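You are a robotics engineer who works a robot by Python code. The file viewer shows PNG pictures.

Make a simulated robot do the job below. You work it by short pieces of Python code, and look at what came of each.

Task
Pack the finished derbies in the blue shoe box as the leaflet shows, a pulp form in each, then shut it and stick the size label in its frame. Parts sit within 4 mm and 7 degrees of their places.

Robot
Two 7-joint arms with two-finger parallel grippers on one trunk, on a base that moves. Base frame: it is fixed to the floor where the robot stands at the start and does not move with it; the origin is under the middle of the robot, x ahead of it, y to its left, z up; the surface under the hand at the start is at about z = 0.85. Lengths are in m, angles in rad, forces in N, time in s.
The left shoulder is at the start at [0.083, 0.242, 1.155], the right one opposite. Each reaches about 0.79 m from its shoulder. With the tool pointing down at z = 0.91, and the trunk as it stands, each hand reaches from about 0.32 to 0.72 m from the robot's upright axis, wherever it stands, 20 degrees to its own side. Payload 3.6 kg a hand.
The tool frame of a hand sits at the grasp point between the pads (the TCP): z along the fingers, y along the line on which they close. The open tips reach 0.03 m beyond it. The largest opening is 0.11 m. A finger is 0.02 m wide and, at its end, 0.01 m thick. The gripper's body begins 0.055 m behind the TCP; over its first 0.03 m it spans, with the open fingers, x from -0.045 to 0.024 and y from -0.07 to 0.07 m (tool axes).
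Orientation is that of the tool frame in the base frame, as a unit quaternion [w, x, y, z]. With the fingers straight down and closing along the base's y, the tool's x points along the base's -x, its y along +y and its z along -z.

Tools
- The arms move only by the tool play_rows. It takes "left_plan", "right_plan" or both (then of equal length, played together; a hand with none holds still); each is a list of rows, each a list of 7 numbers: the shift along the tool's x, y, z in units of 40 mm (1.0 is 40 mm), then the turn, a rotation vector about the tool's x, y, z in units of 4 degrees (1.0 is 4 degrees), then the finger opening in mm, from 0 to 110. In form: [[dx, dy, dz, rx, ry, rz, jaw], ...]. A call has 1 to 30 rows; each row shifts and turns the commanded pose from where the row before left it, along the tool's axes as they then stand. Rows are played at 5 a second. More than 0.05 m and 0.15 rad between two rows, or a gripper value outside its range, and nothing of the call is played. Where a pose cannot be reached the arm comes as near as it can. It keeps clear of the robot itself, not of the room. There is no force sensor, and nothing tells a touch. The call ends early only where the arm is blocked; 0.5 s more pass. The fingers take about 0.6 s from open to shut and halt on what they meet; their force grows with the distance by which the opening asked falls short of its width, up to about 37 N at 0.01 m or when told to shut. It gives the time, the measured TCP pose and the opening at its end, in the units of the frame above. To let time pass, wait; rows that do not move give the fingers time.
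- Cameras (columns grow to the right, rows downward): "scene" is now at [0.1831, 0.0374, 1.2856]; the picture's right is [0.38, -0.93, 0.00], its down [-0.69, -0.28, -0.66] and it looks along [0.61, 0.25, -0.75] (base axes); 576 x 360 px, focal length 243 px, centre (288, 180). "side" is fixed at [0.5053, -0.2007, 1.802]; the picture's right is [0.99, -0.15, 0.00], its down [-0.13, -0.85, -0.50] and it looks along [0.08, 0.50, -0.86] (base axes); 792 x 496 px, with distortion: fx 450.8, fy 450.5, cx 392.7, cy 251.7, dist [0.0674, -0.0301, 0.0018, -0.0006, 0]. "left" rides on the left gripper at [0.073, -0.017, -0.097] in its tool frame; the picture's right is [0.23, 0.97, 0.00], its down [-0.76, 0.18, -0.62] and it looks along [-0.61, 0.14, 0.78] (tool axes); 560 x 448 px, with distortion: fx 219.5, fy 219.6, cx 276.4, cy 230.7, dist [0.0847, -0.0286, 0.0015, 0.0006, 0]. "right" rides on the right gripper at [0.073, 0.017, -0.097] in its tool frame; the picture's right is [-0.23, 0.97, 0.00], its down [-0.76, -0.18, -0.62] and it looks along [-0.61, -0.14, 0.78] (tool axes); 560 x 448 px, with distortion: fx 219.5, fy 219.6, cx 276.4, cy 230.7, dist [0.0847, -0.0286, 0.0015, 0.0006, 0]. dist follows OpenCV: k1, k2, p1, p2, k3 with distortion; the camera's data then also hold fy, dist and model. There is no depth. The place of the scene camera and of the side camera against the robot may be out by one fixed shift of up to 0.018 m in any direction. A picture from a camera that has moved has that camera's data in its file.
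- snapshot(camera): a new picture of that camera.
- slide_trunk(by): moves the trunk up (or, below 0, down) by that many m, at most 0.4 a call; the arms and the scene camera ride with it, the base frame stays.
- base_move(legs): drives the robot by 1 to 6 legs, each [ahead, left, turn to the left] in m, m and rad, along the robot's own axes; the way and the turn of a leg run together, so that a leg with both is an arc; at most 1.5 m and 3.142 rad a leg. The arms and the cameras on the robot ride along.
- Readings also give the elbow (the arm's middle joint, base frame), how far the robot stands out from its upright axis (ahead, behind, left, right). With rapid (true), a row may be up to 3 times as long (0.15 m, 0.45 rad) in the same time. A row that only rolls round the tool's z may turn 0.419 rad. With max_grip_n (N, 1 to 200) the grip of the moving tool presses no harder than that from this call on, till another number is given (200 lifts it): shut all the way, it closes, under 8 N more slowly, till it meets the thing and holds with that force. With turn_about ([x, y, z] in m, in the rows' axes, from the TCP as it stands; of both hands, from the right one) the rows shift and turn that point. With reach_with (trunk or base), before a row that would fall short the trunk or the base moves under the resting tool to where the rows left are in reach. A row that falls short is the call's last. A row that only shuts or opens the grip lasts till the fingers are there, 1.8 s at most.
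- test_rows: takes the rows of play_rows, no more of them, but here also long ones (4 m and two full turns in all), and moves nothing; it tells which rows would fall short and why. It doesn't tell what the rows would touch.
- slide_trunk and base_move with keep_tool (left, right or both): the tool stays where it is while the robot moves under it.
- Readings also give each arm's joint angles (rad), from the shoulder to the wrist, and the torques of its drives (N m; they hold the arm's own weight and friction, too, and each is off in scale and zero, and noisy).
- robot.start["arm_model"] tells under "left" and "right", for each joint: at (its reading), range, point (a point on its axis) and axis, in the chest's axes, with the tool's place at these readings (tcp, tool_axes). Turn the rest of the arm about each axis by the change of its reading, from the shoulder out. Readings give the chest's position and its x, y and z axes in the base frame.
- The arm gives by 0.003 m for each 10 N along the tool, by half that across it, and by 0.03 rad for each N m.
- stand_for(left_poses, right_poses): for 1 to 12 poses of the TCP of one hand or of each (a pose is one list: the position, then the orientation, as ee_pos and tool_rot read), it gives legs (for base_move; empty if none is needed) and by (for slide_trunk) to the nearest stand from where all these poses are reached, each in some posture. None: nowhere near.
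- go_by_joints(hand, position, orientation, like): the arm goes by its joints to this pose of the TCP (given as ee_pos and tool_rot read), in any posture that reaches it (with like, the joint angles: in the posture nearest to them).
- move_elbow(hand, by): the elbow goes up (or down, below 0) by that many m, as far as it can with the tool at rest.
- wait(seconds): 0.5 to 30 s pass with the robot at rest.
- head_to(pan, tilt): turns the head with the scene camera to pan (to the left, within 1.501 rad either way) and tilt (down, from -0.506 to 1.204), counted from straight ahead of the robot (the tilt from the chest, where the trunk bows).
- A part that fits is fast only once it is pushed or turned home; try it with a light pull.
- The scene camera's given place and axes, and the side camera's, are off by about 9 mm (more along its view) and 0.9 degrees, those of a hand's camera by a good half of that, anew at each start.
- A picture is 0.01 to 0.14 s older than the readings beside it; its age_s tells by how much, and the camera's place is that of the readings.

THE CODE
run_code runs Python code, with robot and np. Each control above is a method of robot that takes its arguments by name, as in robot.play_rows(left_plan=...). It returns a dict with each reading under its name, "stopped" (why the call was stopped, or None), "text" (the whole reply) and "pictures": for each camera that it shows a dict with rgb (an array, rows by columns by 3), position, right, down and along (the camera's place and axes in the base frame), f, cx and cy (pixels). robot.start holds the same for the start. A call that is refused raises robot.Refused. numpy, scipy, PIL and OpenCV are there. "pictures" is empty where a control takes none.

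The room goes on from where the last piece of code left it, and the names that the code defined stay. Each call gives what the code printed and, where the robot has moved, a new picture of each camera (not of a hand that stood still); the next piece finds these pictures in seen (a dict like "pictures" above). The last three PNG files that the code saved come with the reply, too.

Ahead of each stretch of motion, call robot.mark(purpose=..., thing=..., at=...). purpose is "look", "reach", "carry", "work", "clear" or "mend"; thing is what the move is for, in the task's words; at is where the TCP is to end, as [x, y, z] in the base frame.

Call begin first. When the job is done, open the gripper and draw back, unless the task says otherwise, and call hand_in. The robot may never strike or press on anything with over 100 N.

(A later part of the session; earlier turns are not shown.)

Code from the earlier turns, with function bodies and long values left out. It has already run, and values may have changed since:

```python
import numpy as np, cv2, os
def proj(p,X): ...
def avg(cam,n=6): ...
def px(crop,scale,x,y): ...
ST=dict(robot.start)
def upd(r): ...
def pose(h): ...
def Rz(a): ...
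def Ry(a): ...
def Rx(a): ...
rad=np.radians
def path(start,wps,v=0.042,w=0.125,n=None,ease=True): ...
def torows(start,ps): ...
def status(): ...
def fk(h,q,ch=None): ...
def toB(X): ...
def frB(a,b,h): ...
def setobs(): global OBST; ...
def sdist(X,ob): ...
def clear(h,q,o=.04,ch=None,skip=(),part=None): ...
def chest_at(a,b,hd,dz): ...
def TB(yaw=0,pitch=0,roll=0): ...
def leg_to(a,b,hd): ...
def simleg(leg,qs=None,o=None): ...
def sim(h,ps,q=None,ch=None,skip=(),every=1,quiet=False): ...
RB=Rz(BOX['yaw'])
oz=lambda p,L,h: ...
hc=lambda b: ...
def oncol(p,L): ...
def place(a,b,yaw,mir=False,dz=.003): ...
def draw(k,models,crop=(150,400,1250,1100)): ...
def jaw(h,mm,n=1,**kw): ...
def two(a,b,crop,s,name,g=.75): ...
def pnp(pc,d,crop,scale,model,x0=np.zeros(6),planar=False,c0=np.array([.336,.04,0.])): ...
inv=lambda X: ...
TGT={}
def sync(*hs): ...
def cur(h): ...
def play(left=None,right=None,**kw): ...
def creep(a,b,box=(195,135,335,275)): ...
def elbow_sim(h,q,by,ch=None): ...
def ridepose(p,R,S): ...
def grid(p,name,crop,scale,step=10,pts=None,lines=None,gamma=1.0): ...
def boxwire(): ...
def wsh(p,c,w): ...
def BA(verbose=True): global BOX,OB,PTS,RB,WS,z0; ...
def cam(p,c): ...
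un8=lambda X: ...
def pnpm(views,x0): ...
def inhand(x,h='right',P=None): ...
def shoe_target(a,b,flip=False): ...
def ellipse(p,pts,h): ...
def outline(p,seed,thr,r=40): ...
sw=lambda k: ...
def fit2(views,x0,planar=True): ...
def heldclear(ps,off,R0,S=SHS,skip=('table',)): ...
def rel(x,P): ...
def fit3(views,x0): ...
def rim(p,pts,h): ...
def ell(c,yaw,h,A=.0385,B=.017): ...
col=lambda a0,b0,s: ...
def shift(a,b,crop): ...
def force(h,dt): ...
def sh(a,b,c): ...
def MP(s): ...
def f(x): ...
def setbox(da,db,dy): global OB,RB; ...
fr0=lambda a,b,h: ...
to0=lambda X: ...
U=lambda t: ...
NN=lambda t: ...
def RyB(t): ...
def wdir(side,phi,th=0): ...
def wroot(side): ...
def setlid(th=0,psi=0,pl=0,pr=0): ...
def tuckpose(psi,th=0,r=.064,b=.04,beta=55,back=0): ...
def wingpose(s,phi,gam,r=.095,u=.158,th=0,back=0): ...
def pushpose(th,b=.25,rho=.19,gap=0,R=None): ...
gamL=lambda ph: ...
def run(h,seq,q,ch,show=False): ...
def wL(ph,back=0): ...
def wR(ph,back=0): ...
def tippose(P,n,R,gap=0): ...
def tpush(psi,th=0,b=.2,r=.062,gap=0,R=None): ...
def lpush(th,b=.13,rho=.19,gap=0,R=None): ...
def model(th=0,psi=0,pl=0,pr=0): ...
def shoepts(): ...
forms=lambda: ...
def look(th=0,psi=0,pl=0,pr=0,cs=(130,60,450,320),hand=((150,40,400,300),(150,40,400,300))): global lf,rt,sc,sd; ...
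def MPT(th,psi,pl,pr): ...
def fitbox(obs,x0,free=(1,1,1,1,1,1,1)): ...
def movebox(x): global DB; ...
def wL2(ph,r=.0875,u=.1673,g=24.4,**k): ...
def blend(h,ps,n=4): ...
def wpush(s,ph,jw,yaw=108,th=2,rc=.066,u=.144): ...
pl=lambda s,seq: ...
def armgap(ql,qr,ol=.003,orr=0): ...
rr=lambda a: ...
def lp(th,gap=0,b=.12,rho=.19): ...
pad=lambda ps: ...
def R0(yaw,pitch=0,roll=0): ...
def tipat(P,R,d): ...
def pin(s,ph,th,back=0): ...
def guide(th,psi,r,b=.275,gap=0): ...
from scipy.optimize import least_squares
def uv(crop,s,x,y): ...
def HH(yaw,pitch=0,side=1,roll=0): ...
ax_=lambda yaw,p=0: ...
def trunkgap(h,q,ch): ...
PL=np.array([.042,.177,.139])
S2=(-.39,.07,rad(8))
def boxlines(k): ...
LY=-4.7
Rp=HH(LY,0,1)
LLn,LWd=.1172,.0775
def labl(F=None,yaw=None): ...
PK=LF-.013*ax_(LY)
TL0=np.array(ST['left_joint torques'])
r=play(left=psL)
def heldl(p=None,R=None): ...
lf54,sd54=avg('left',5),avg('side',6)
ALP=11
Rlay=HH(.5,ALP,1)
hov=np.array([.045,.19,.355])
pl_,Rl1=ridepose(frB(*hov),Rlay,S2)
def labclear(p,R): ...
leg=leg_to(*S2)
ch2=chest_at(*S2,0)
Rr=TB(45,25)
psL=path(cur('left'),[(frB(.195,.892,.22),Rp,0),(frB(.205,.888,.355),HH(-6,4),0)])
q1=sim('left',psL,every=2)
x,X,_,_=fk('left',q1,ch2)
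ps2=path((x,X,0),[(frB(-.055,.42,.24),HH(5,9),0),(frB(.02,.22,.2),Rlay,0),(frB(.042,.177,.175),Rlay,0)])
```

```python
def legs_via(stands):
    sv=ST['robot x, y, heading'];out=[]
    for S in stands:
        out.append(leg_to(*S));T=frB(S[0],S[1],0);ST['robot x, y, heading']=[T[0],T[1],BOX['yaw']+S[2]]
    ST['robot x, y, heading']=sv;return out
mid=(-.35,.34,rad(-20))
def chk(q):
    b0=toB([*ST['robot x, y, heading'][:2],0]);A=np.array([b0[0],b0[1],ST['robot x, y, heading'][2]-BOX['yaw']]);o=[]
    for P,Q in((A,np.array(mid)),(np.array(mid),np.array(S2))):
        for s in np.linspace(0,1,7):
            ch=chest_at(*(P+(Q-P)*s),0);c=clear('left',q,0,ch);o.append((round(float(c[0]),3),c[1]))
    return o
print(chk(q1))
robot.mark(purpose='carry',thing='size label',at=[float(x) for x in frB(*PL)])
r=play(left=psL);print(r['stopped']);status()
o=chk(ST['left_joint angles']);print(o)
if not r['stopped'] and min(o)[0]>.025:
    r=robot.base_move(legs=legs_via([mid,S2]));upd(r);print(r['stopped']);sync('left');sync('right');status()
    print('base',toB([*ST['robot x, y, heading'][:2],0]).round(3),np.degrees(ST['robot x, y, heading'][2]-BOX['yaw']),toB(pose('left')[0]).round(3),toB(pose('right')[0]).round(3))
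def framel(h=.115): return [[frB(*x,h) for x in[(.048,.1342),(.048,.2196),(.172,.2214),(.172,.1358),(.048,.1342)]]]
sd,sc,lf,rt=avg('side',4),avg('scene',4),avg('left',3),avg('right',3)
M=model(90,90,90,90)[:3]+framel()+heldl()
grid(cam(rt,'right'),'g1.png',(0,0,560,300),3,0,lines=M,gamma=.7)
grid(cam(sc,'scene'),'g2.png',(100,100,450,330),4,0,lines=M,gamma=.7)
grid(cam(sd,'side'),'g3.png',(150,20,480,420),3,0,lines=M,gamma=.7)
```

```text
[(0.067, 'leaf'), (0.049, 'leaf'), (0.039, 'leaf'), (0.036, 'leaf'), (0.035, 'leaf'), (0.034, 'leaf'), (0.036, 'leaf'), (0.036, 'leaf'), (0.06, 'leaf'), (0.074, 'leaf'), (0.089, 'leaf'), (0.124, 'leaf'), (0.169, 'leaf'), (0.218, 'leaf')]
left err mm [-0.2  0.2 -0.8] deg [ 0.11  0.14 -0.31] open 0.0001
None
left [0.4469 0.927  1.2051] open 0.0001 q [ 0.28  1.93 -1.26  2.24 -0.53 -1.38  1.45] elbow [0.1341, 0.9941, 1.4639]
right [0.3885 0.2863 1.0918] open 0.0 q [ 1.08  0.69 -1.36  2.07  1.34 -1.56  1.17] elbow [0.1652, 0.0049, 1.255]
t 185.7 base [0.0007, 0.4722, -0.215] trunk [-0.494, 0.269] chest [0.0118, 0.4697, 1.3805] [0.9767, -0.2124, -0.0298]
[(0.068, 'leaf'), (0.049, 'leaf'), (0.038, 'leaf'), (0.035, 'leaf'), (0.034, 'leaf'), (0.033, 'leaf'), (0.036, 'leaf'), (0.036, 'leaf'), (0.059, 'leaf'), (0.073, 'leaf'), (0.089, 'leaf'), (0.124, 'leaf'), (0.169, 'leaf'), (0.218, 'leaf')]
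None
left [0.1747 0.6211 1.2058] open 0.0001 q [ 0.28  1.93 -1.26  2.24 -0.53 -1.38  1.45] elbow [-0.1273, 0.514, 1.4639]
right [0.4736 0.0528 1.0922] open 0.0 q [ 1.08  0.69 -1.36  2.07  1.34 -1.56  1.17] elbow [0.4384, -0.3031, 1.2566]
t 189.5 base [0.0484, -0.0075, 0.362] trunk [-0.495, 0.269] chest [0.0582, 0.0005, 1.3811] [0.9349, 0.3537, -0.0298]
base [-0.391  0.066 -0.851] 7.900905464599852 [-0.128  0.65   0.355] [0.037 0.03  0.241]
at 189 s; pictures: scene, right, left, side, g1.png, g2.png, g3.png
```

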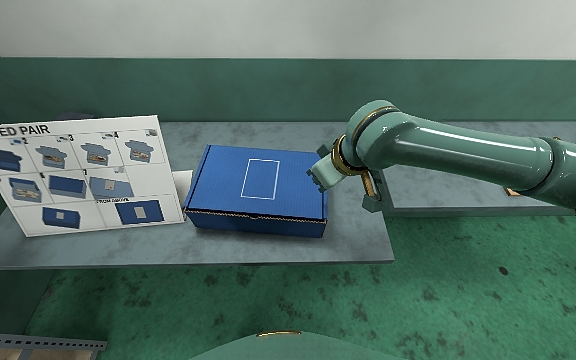

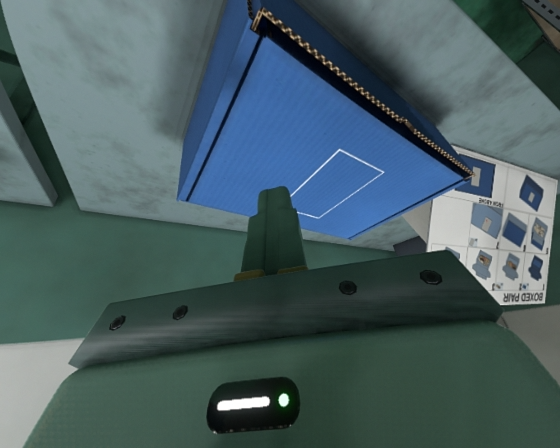

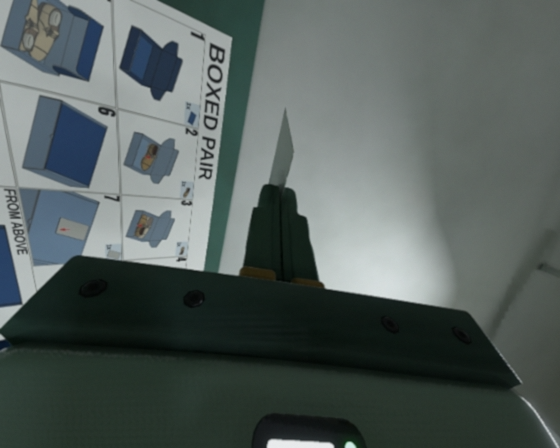

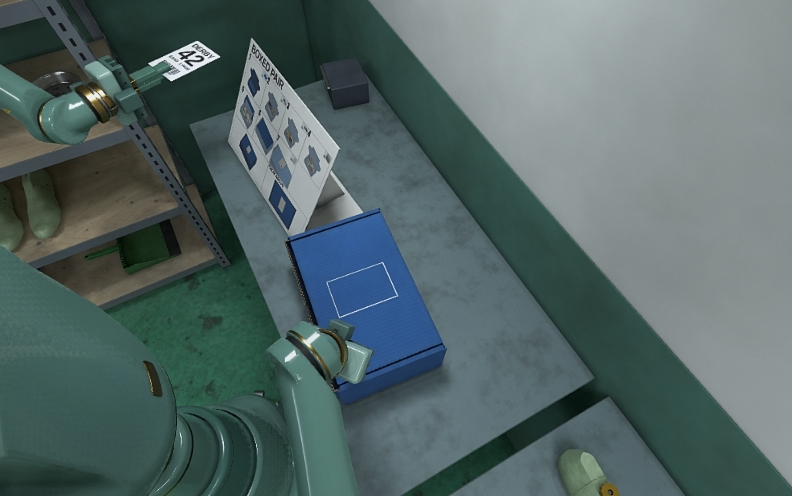

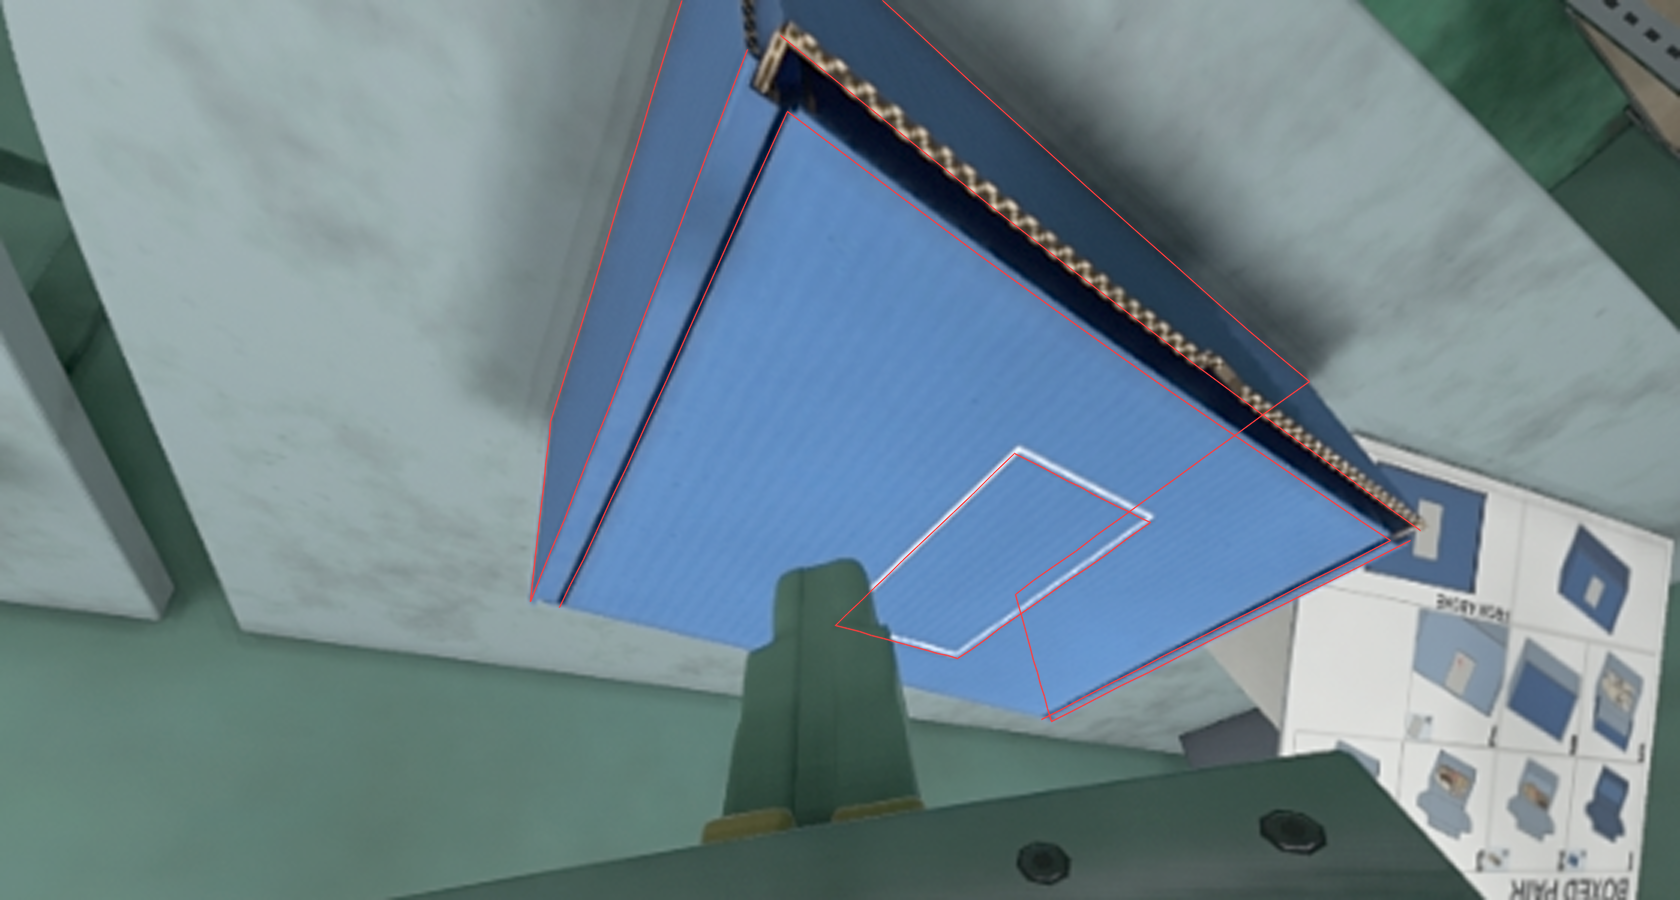

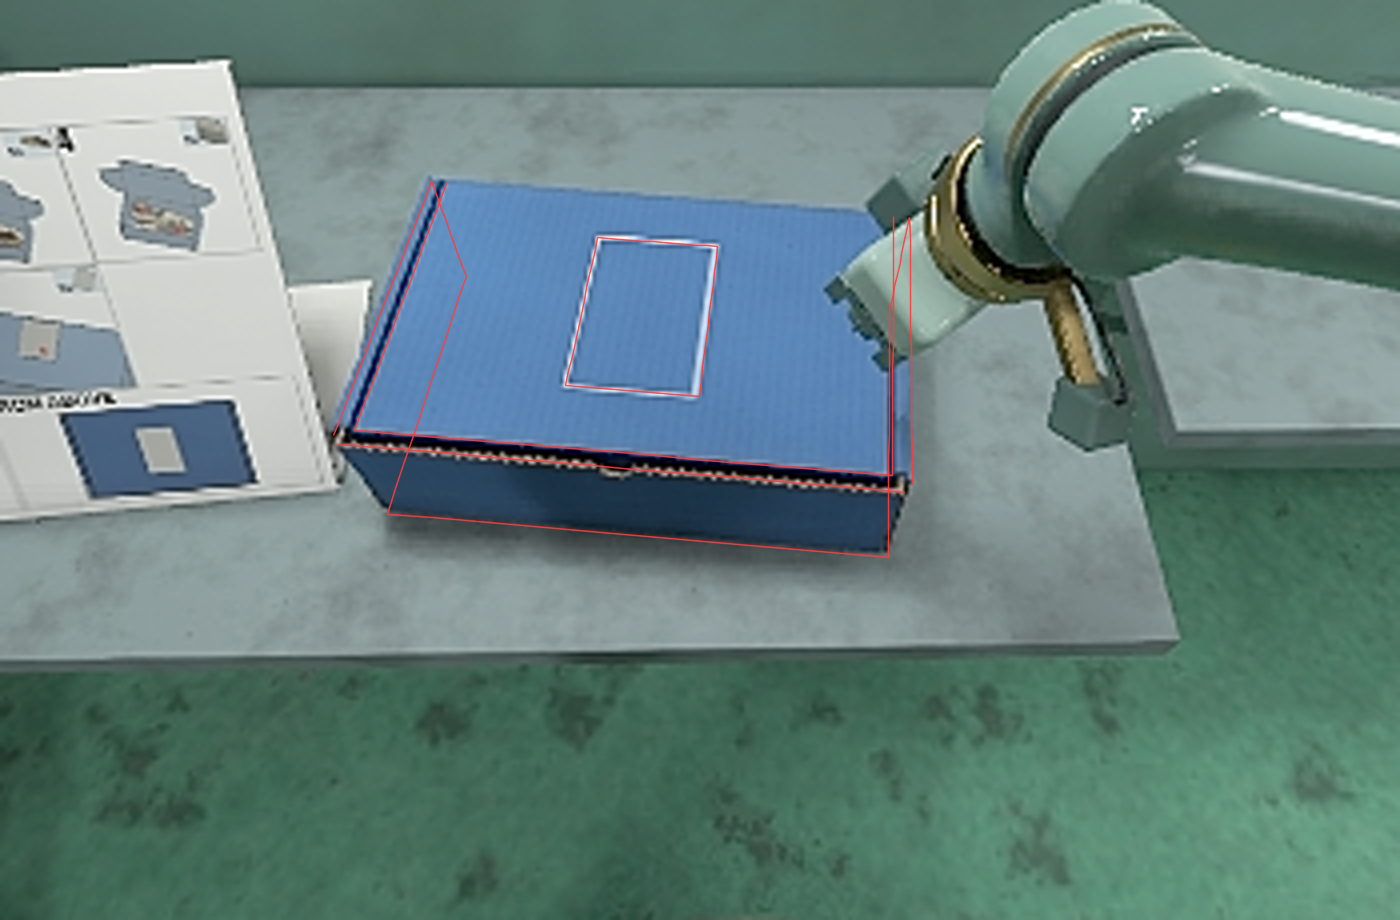

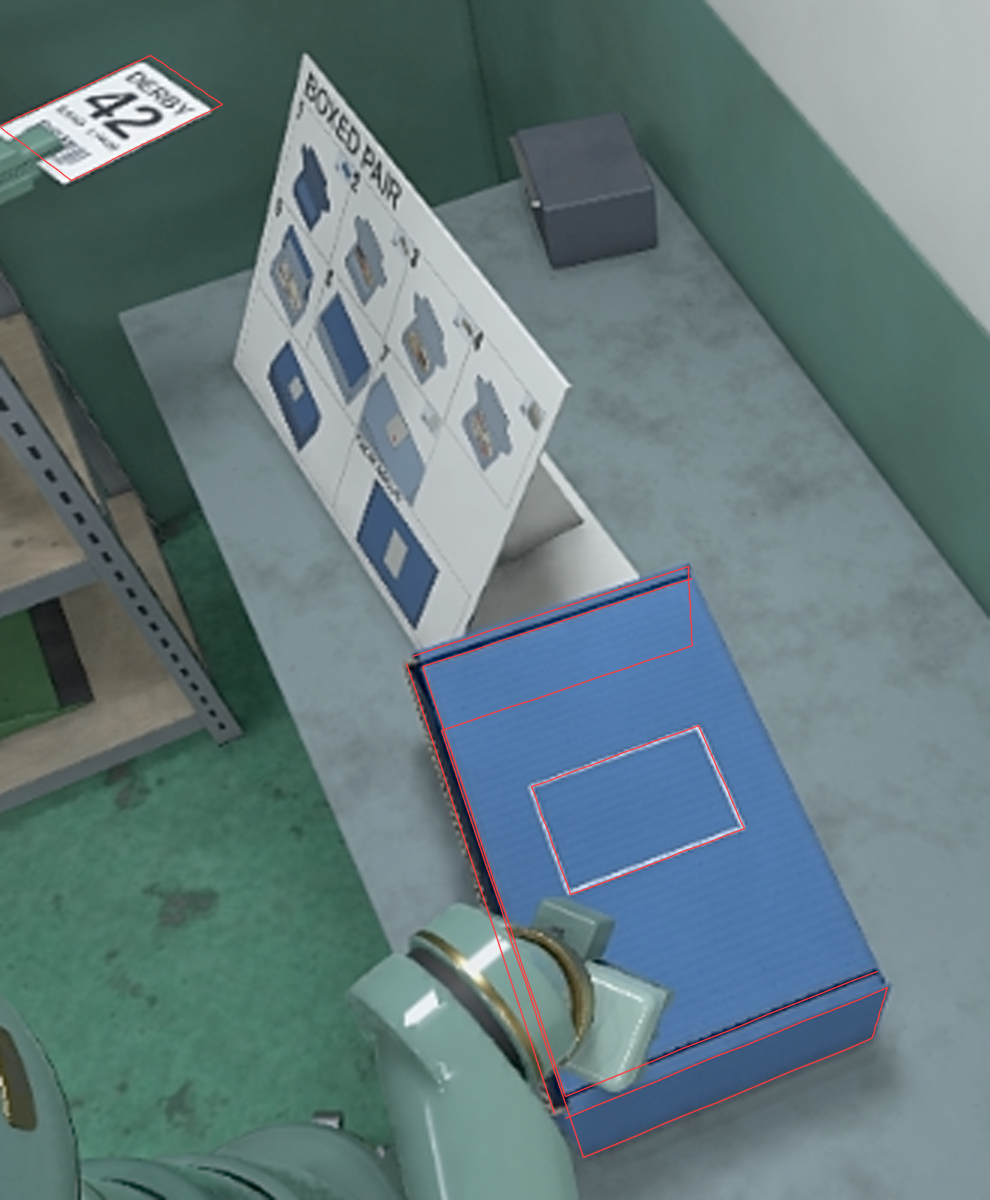

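```python
ALP=9;YW=.6;Rlay=HH(YW,ALP,1)
far=np.array([.1686,.1784,.1152]);PL=far-(.013+LLn)*ax_(YW,ALP);print(PL)
psL=path(cur('left'),[(frB(-.07,.42,.255),HH(5,8),0),(frB(.015,.225,.19),Rlay,0),(frB(*(PL+[0,0,.015])),Rlay,0)])
q2=sim('left',psL,every=2);print([labclear(p,R) for p,R,j in psL]);print(armgap(q2,ST['right_joint angles']))
t=robot.test_rows(left_plan=torows(cur('left'),psL))['text'];print(t[:300])
if 'every row' in t:
    robot.mark(purpose='carry',thing='size label',at=[float(x) for x in frB(*PL)])
    r=play(left=psL);print(r['stopped']);status()
    sd,sc,lf,rt=avg('side',6),avg('scene',6),avg('left',4),avg('right',4)
    M=framel()+heldl()
    grid(cam(rt,'right'),'g1.png',(250,110,450,260),7,0,lines=M,gamma=.9)
    grid(cam(sc,'scene'),'g2.png',(210,130,320,230),10,0,lines=M,gamma=.9)
    grid(cam(sd,'side'),'g3.png',(300,240,420,335),10,0,lines=M,gamma=.9)
```

```text
[0.04   0.1771 0.1356]
0 [-0.126  0.633  0.346] [ 0.27  1.89 -1.25  2.26 -0.53 -1.4   1.41] e0.000 clr 0.214 leaf 10 elb [-0.44  0.61  0.6 ]
2 [-0.111  0.563  0.314] [ 0.23  1.73 -1.23  2.33 -0.57 -1.43  1.24] e0.000 clr 0.197 leaf 10 elb [-0.43  0.62  0.55]
4 [-0.093  0.493  0.284] [ 0.22  1.53 -1.22  2.34 -0.62 -1.39  1.02] e0.000 clr 0.179 leaf 10 elb [-0.42  0.62  0.49]
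6 [-0.071  0.423  0.256] [ 0.26  1.32 -1.23  2.31 -0.65 -1.31  0.8 ] e0.000 clr 0.149 wF 10 elb [-0.4   0.61  0.43]
8 [-0.044  0.353  0.234] [ 0.31  1.05 -1.26  2.24 -0.59 -1.34  0.6 ] e0.000 clr 0.107 wF 10 elb [-0.37  0.58  0.36]
10 [-0.013  0.284  0.214] [ 0.37  0.79 -1.3   2.11 -0.55 -1.36  0.47] e0.000 clr 0.085 lid 10 elb [-0.33  0.53  0.31]
12 [0.018 0.218 0.186] [ 0.42  0.55 -1.34  1.9  -0.56 -1.35  0.43] e0.000 clr 0.056 wF 24 elb [-0.3   0.47  0.27]
14 [0.04  0.177 0.151] [ 0.44  0.38 -1.37  1.66 -0.62 -1.31  0.49] e0.000 clr 0.021 lid 6 elb [-0.28  0.42  0.26]
worst (np.float64(0.020773807829682637), 'lid', 6)
[(0.121, 'leaf'), (0.113, 'leaf'), (0.105, 'leaf'), (0.097, 'leaf'), (0.088, 'leaf'), (0.077, 'leaf'), (0.064, 'leaf'), (0.053, 'leaf'), (0.042, 'leaf'), (0.048, 'leaf'), (0.078, 'leaf'), (0.066, 'lid'), (0.05, 'lid'), (0.027, 'lid'), (0.014, 'lid')]
0.113
every row is in reach
left err mm [-2.   1.7 -0. ] deg [-0.2  -0.24 -0.17] open 0.0001
None
left [0.4422 0.1987 1.0015] open 0.0001 q [ 0.44  0.39 -1.37  1.66 -0.64 -1.31  0.5 ] elbow [0.0769, 0.3641, 1.109]
right [0.4734 0.0533 1.0924] open 0.0 q [ 1.08  0.69 -1.36  2.07  1.34 -1.56  1.17] elbow [0.4384, -0.3031, 1.2566]
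t 193.0 base [0.0483, -0.0072, 0.362] trunk [-0.495, 0.269] chest [0.0586, 0.0003, 1.3811] [0.935, 0.3535, -0.0297]
at 193 s; pictures: scene, left, side, g1.png, g2.png, g3.png
```

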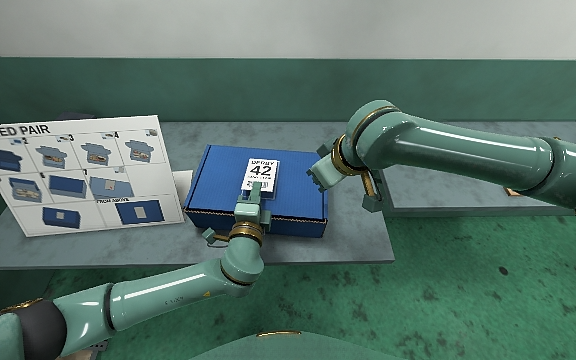

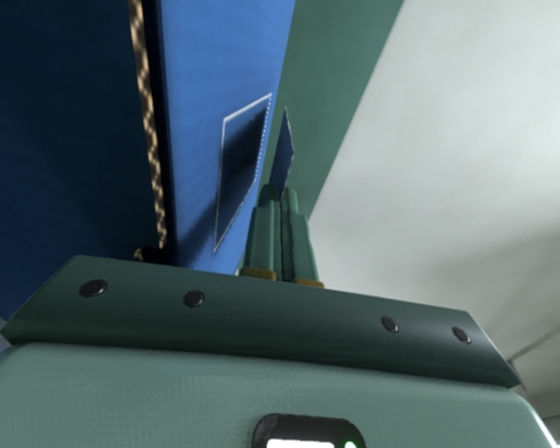

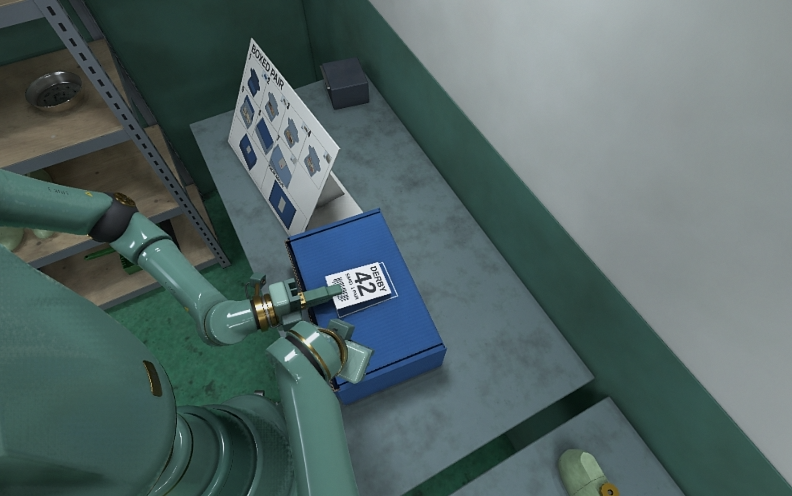

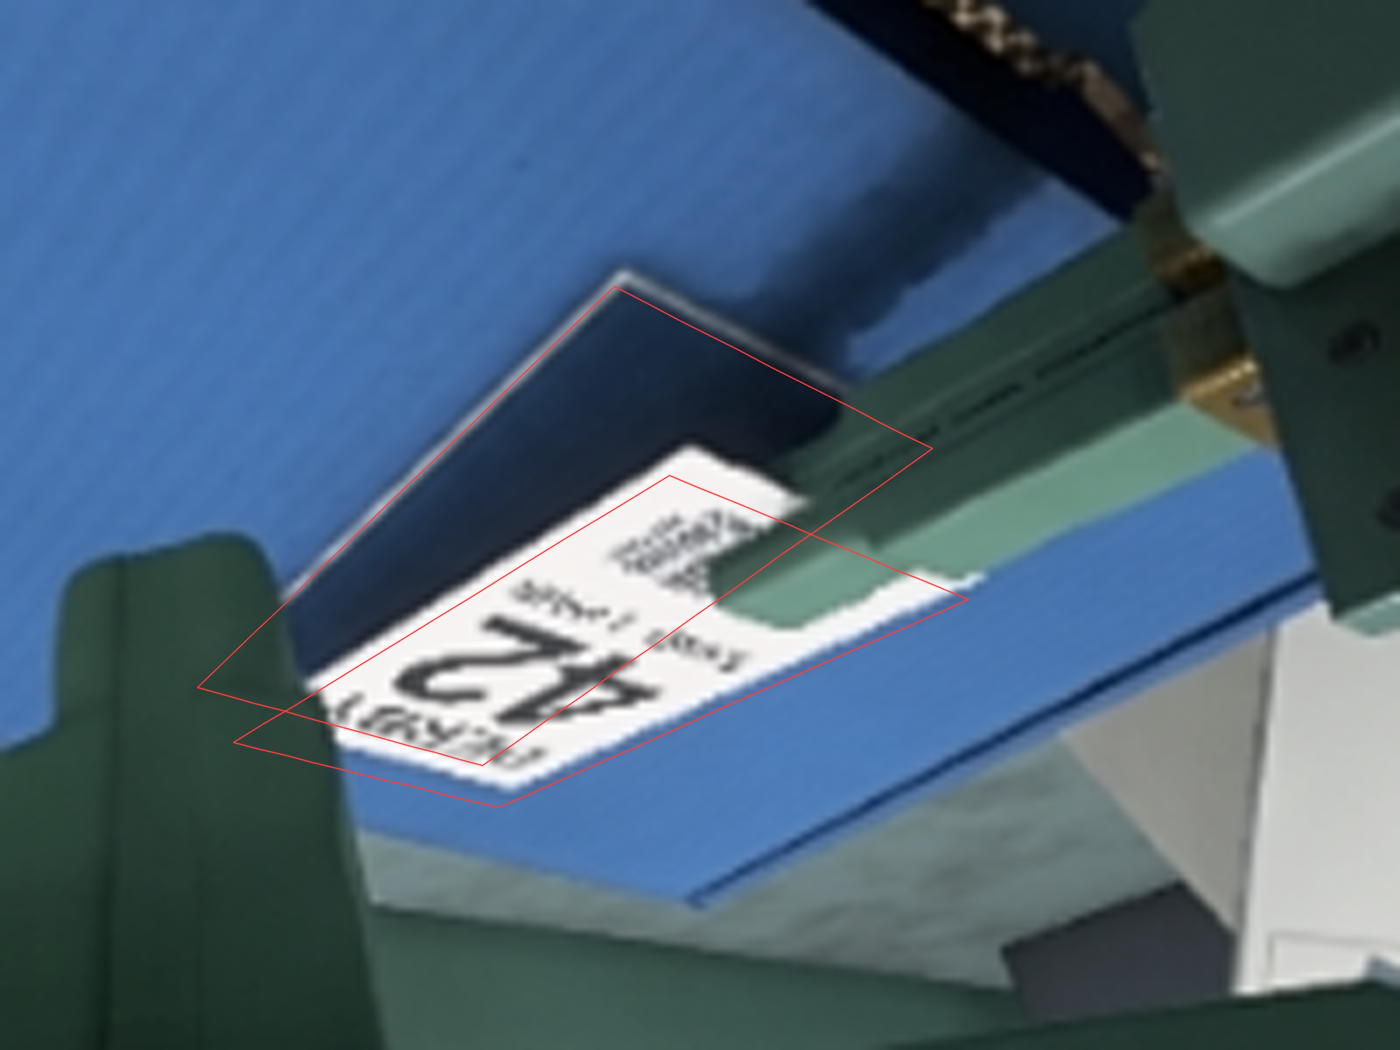

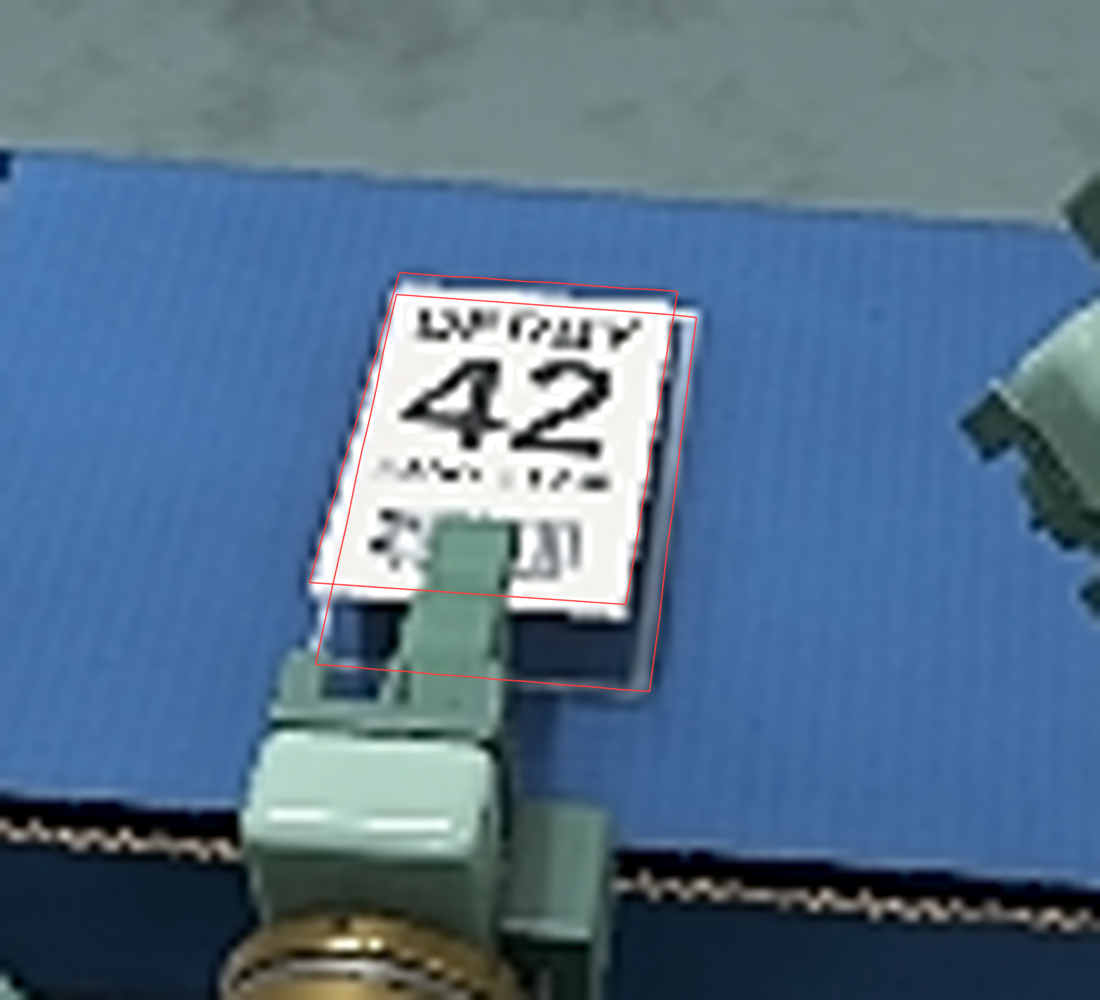

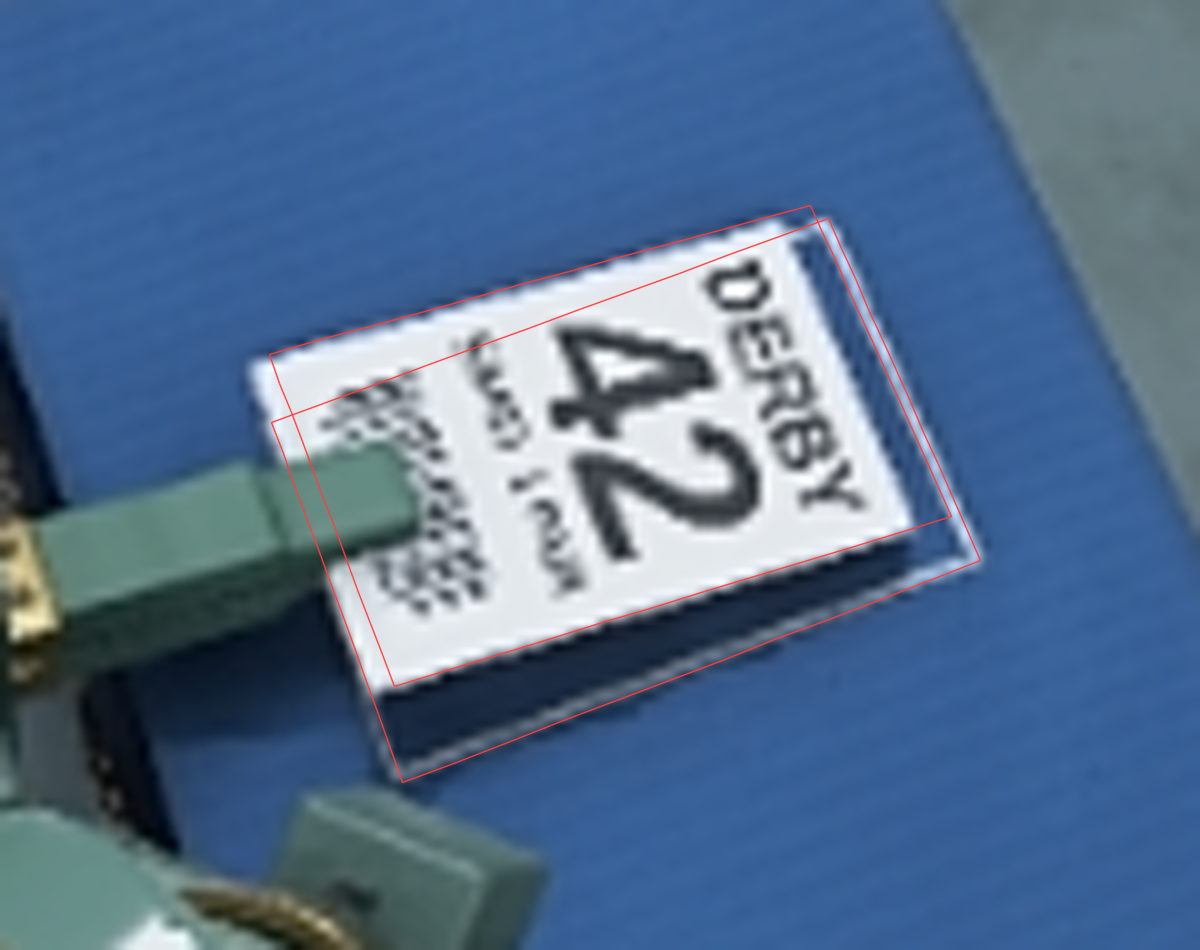

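```python
sdH,scH,lfH,rtH=sd,sc,lf,rt
cS,cC,cL,cR=cam(sd,'side'),cam(sc,'scene'),cam(lf,'left'),cam(rt,'right')
grid(cL,'g1.png',(190,80,320,265),7,0,lines=framel()+heldl(),gamma=.7)
def fitlab(O,x0,verbose=True):
    """O: list of (camname,cam,'F'/'L',corner,u,v). x: frame a,b,h,yaw,len,wid,pitch; label a,b,h,yaw,pitch,roll,len,wid; per-camera shifts"""
    names=sorted({o[0] for o in O});sg={'FL':(-1,1),'FR':(-1,-1),'BL':(1,1),'BR':(1,-1)}
    def P(x,w,c):
        s,t=sg[c]
        if w=='F': return x[0:3]+Rz(rad(x[3]))@Ry(rad(x[6]))@np.array([s*x[4]/2,t*x[5]/2,0])
        return x[7:10]+Rz(rad(x[10]))@Ry(rad(x[11]))@Rx(rad(x[12]))@np.array([s*x[13]/2,t*x[14]/2,0])
    def f(x):
        r=[]
        for nm,C,w,c,u,v in O:
            i=15+3*names.index(nm);r+=list((proj(C,frB(*(P(x,w,c)+x[i:i+3])))[0]-[u,v])/.35)
        sig=np.array([.01,.01,.001,2,.001,.001,.5,.02,.02,.01,5,1,1,.002,.002])
        return np.r_[r,(x[:15]-x0)/sig,x[15:]/np.repeat([.0008 if n=='left' else .002 for n in names],3)]
    s=least_squares(f,np.r_[x0,np.zeros(3*len(names))]);x=s.x
    if verbose: print('frame',x[:7].round(4),'\nlabel',x[7:15].round(4),'\nshift',dict(zip(names,x[15:].reshape(-1,3).round(4).tolist())),'rms px',(np.sqrt(np.mean(s.fun[:2*len(O)]**2))*.35).round(2))
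    return x,P
O=[('right',cR,w,c,*px((250,110),7,*xy)) for w,c,xy in[('F','FR',(623,271)),('L','FR',(690,443)),('L','FL',(992,577)),('L','BL',(510,792))]]
O+=[('scene',cC,w,c,*px((210,130),10,*xy)) for w,c,xy in[('F','BR',(695,313)),('F','FR',(643,693)),('L','BL',(392,283)),('L','BR',(673,300)),('L','FR',(627,617)),('L','FL',(308,593))]]
O+=[('side',cS,w,c,*px((300,240),10,*xy)) for w,c,xy in[('F','BL',(826,219)),('F','BR',(980,559)),('F','FR',(398,779)),('L','FL',(248,363)),('L','BL',(776,218)),('L','BR',(914,529)),('L','FR',(375,692))]]
O+=[('side',cS,'F','FL',*px((150,20),3,530,787)),('right',cR,'F','FL',*px((0,0),3,1152,517)),('right',cR,'F','BL',*px((0,0),3,957,654))]
p,R=pose('left');c0=toB(p+R@[0,0,.009+.057])
x0=np.r_[.110,.1778,.1145,.6,.124,.0855,-.6,c0,YW,ALP,0,.114,.076]
x,Pf=fitlab(O,x0)
print('tcp',toB(p).round(4),'label centre in tool',((frB(*x[7:10])-p)@R).round(4))
```

```text
frame [ 0.109   0.1781  0.1146  0.1589  0.1242  0.0851 -0.3989] 
label [0.103  0.1776 0.1403 0.4228 8.6658 0.1913 0.1147 0.0767] 
shift {'right': [-0.0008, -0.0011, -0.0007], 'scene': [0.0003, 0.0004, 0.0019], 'side': [0.0005, 0.0007, -0.0008]} rms px 0.25
tcp [0.0385 0.1792 0.1506] label centre in tool [-0.002  -0.0002  0.0653]
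at 193 s; pictures: g1.png
```

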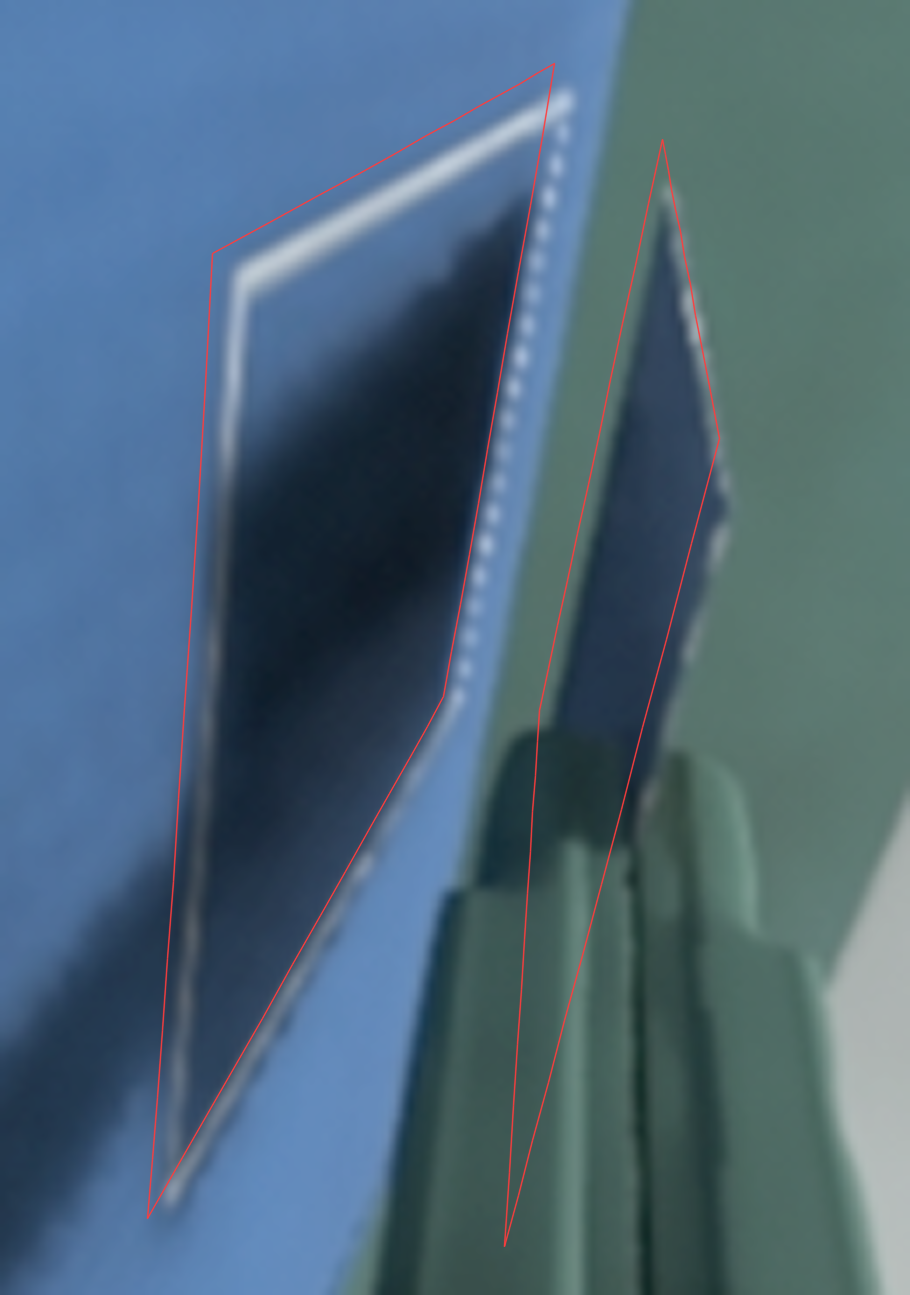

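```python
O2=O+[('left',cL,w,c,*px((190,80),7,*xy)) for w,c,xy in[('F','FL',(241,278)),('F','BL',(571,97)),('F','BR',(459,703)),('F','FR',(172,1202)),('L','BL',(667,172)),('L','FL',(729,505))]]
x,Pf=fitlab(O2,x0)
for w in 'FL': print(w,{c:Pf(x,w,c).round(4).tolist() for c in('FL','FR','BL','BR')})
farL=(Pf(x,'L','BL')+Pf(x,'L','BR'))/2
want=x[0:3]+Rz(rad(x[3]))@Ry(rad(x[6]))@np.array([x[13]/2,0,0])
print('far edge now',farL.round(4),'wanted',want.round(4),'delta',(want-farL).round(4))
print('target',toB(TGT['left'][0]).round(4),'measured',toB(p).round(4))
```

```text
frame [ 0.1116  0.1764  0.1158  0.1629  0.1238  0.0844 -0.5611] 
label [0.106  0.1765 0.1403 0.727  8.9747 0.2703 0.115  0.0764] 
shift {'left': [0.0014, -0.0005, 0.0008], 'right': [-0.0041, -0.0003, -0.0007], 'scene': [-0.0021, 0.0017, 0.0011], 'side': [-0.0024, 0.0016, -0.0003]} rms px 0.26
F {'FL': [0.0496, 0.2184, 0.1152], 'FR': [0.0498, 0.134, 0.1152], 'BL': [0.1734, 0.2188, 0.1164], 'BR': [0.1736, 0.1344, 0.1164]}
L {'FL': [0.0487, 0.2139, 0.1495], 'FR': [0.0496, 0.1376, 0.1491], 'BL': [0.1624, 0.2154, 0.1315], 'BR': [0.1633, 0.139, 0.1312]}
far edge now [0.1628 0.1772 0.1314] wanted [0.1691 0.1766 0.1164] delta [ 0.0063 -0.0006 -0.015 ]
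target [0.04   0.1771 0.1506] measured [0.0385 0.1792 0.1506]
at 193 s; pictures: none, as the robot has not moved
```

```python
PL=np.array([.0462,.1767,.1359]);Rlay=HH(.3,ALP,1)
Rr=TB(45,22)
def pr(a,b,h): return frB(a,b,h)-Rr@np.array([.01,0,.03]),Rr,0
print((RB.T@Rr@np.array([.01,0,.03])).round(4),(RB.T@Rr@np.array([-.01,0,.03])).round(4))
psR=path(cur('right'),[pr(.145,.15,.165),pr(.154,.176,.135)])
psL=path(cur('left'),[(frB(*(PL+[0,0,.008])),Rlay,0),(frB(*PL),Rlay,0)],n=len(psR))
q1=sim('left',psL,every=9);q2=sim('right',psR,every=2);print(armgap(q1,q2))
t=robot.test_rows(left_plan=torows(cur('left'),psL),right_plan=torows(cur('right'),psR))['text'];print(t[:300])
```

```text
[ 0.0014  0.0014 -0.0316] [ 0.0145  0.0145 -0.0241]
0 [0.041 0.177 0.15 ] [ 0.45  0.38 -1.37  1.65 -0.63 -1.31  0.5 ] e0.000 clr 0.020 wF 24 elb [-0.28  0.42  0.26]
6 [0.046 0.177 0.136] [ 0.45  0.36 -1.38  1.58 -0.66 -1.28  0.54] e0.000 clr 0.006 lid 6 elb [-0.28  0.41  0.26]
worst (np.float64(0.005981772732581055), 'lid', 6)
0 [0.05  0.041 0.241] [ 1.09  0.64 -1.36  2.    1.36 -1.55  1.14] e0.000 clr 0.095 lid 23 elb [-0.07 -0.3   0.41]
2 [0.101 0.087 0.229] [ 1.13  0.45 -1.35  1.68  1.38 -1.51  1.  ] e0.000 clr 0.084 lid 23 elb [-0.05 -0.24  0.4 ]
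4 [0.14  0.139 0.202] [ 1.13  0.22 -1.35  1.32  1.35 -1.42  0.84] e0.000 clr 0.057 lid 23 elb [-0.04 -0.17  0.4 ]
6 [0.153 0.175 0.167] [ 1.11  0.05 -1.36  1.03  1.3  -1.3   0.7 ] e0.000 clr 0.021 lid 23 elb [-0.05 -0.12  0.39]
worst (np.float64(0.020713347612834027), 'lid', 23)
0.065
every row is in reach
at 193 s; pictures: scene, side
```

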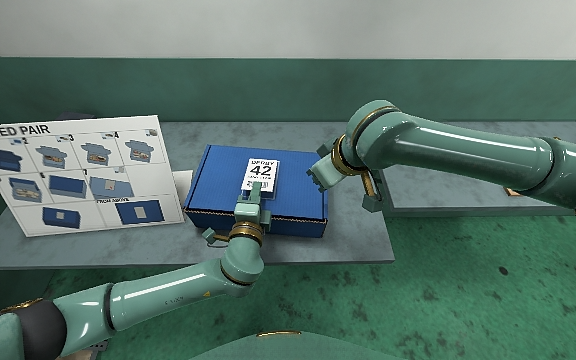

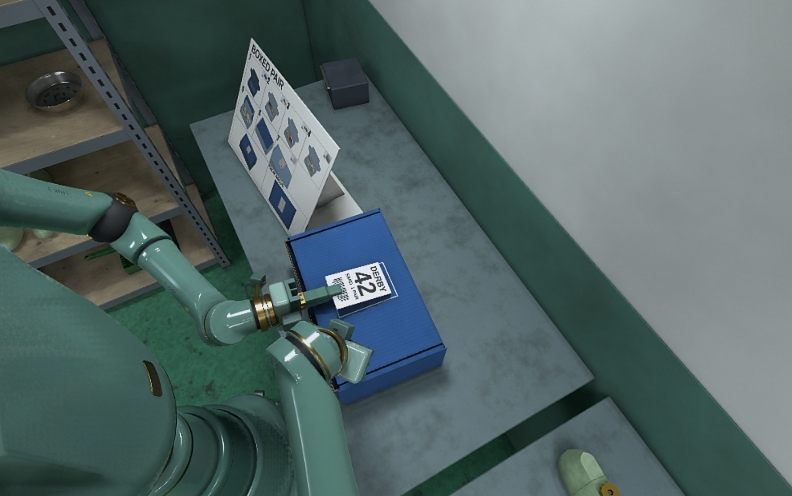

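```python
psL=path(cur('left'),[(frB(*(PL+[0,0,.008])),Rlay,0),(frB(*(PL+[0,0,.002])),Rlay,0)],n=len(psR))
robot.mark(purpose='carry',thing='size label',at=[float(x) for x in frB(*PL)])
r=play(left=psL,right=psR);print(r['stopped']);status()
sd,sc,lf,rt=avg('side',6),avg('scene',6),avg('left',4),avg('right',4)
cS,cC,cL,cR=cam(sd,'side'),cam(sc,'scene'),cam(lf,'left'),cam(rt,'right')
print(toB(pose('left')[0]).round(4),toB(pose('right')[0]+pose('right')[1]@[.01,0,.03]).round(4))
grid(cR,'g1.png',(170,0,450,250),5,0,gamma=.9)
grid(cL,'g2.png',(200,80,330,265),7,0,gamma=.7)
grid(cC,'g3.png',(210,130,320,230),10,0,gamma=.9)
```

```text
left err mm [-0.8  0.2  0.5] deg [-0.2  -0.25  0.  ] open 0.0001
right err mm [ 0.8 -0.3 -0.6] deg [ 0.04  0.17 -0.19] open 0.0
None
left [0.4495 0.1982 0.9893] open 0.0001 q [ 0.44  0.37 -1.37  1.6  -0.66 -1.29  0.54] elbow [0.0797, 0.3567, 1.1084]
right [0.5553 0.2193 1.0169] open 0.0 q [ 1.1   0.06 -1.35  1.04  1.29 -1.3   0.7 ] elbow [0.4205, -0.1102, 1.2364]
t 195.0 base [0.0483, -0.0073, 0.362] trunk [-0.495, 0.269] chest [0.0589, 0.0001, 1.3811] [0.935, 0.3535, -0.0299]
[0.0455 0.1771 0.1384] [0.1546 0.1755 0.1344]
at 195 s; pictures: scene, right, left, side, g1.png, g2.png, g3.png
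```

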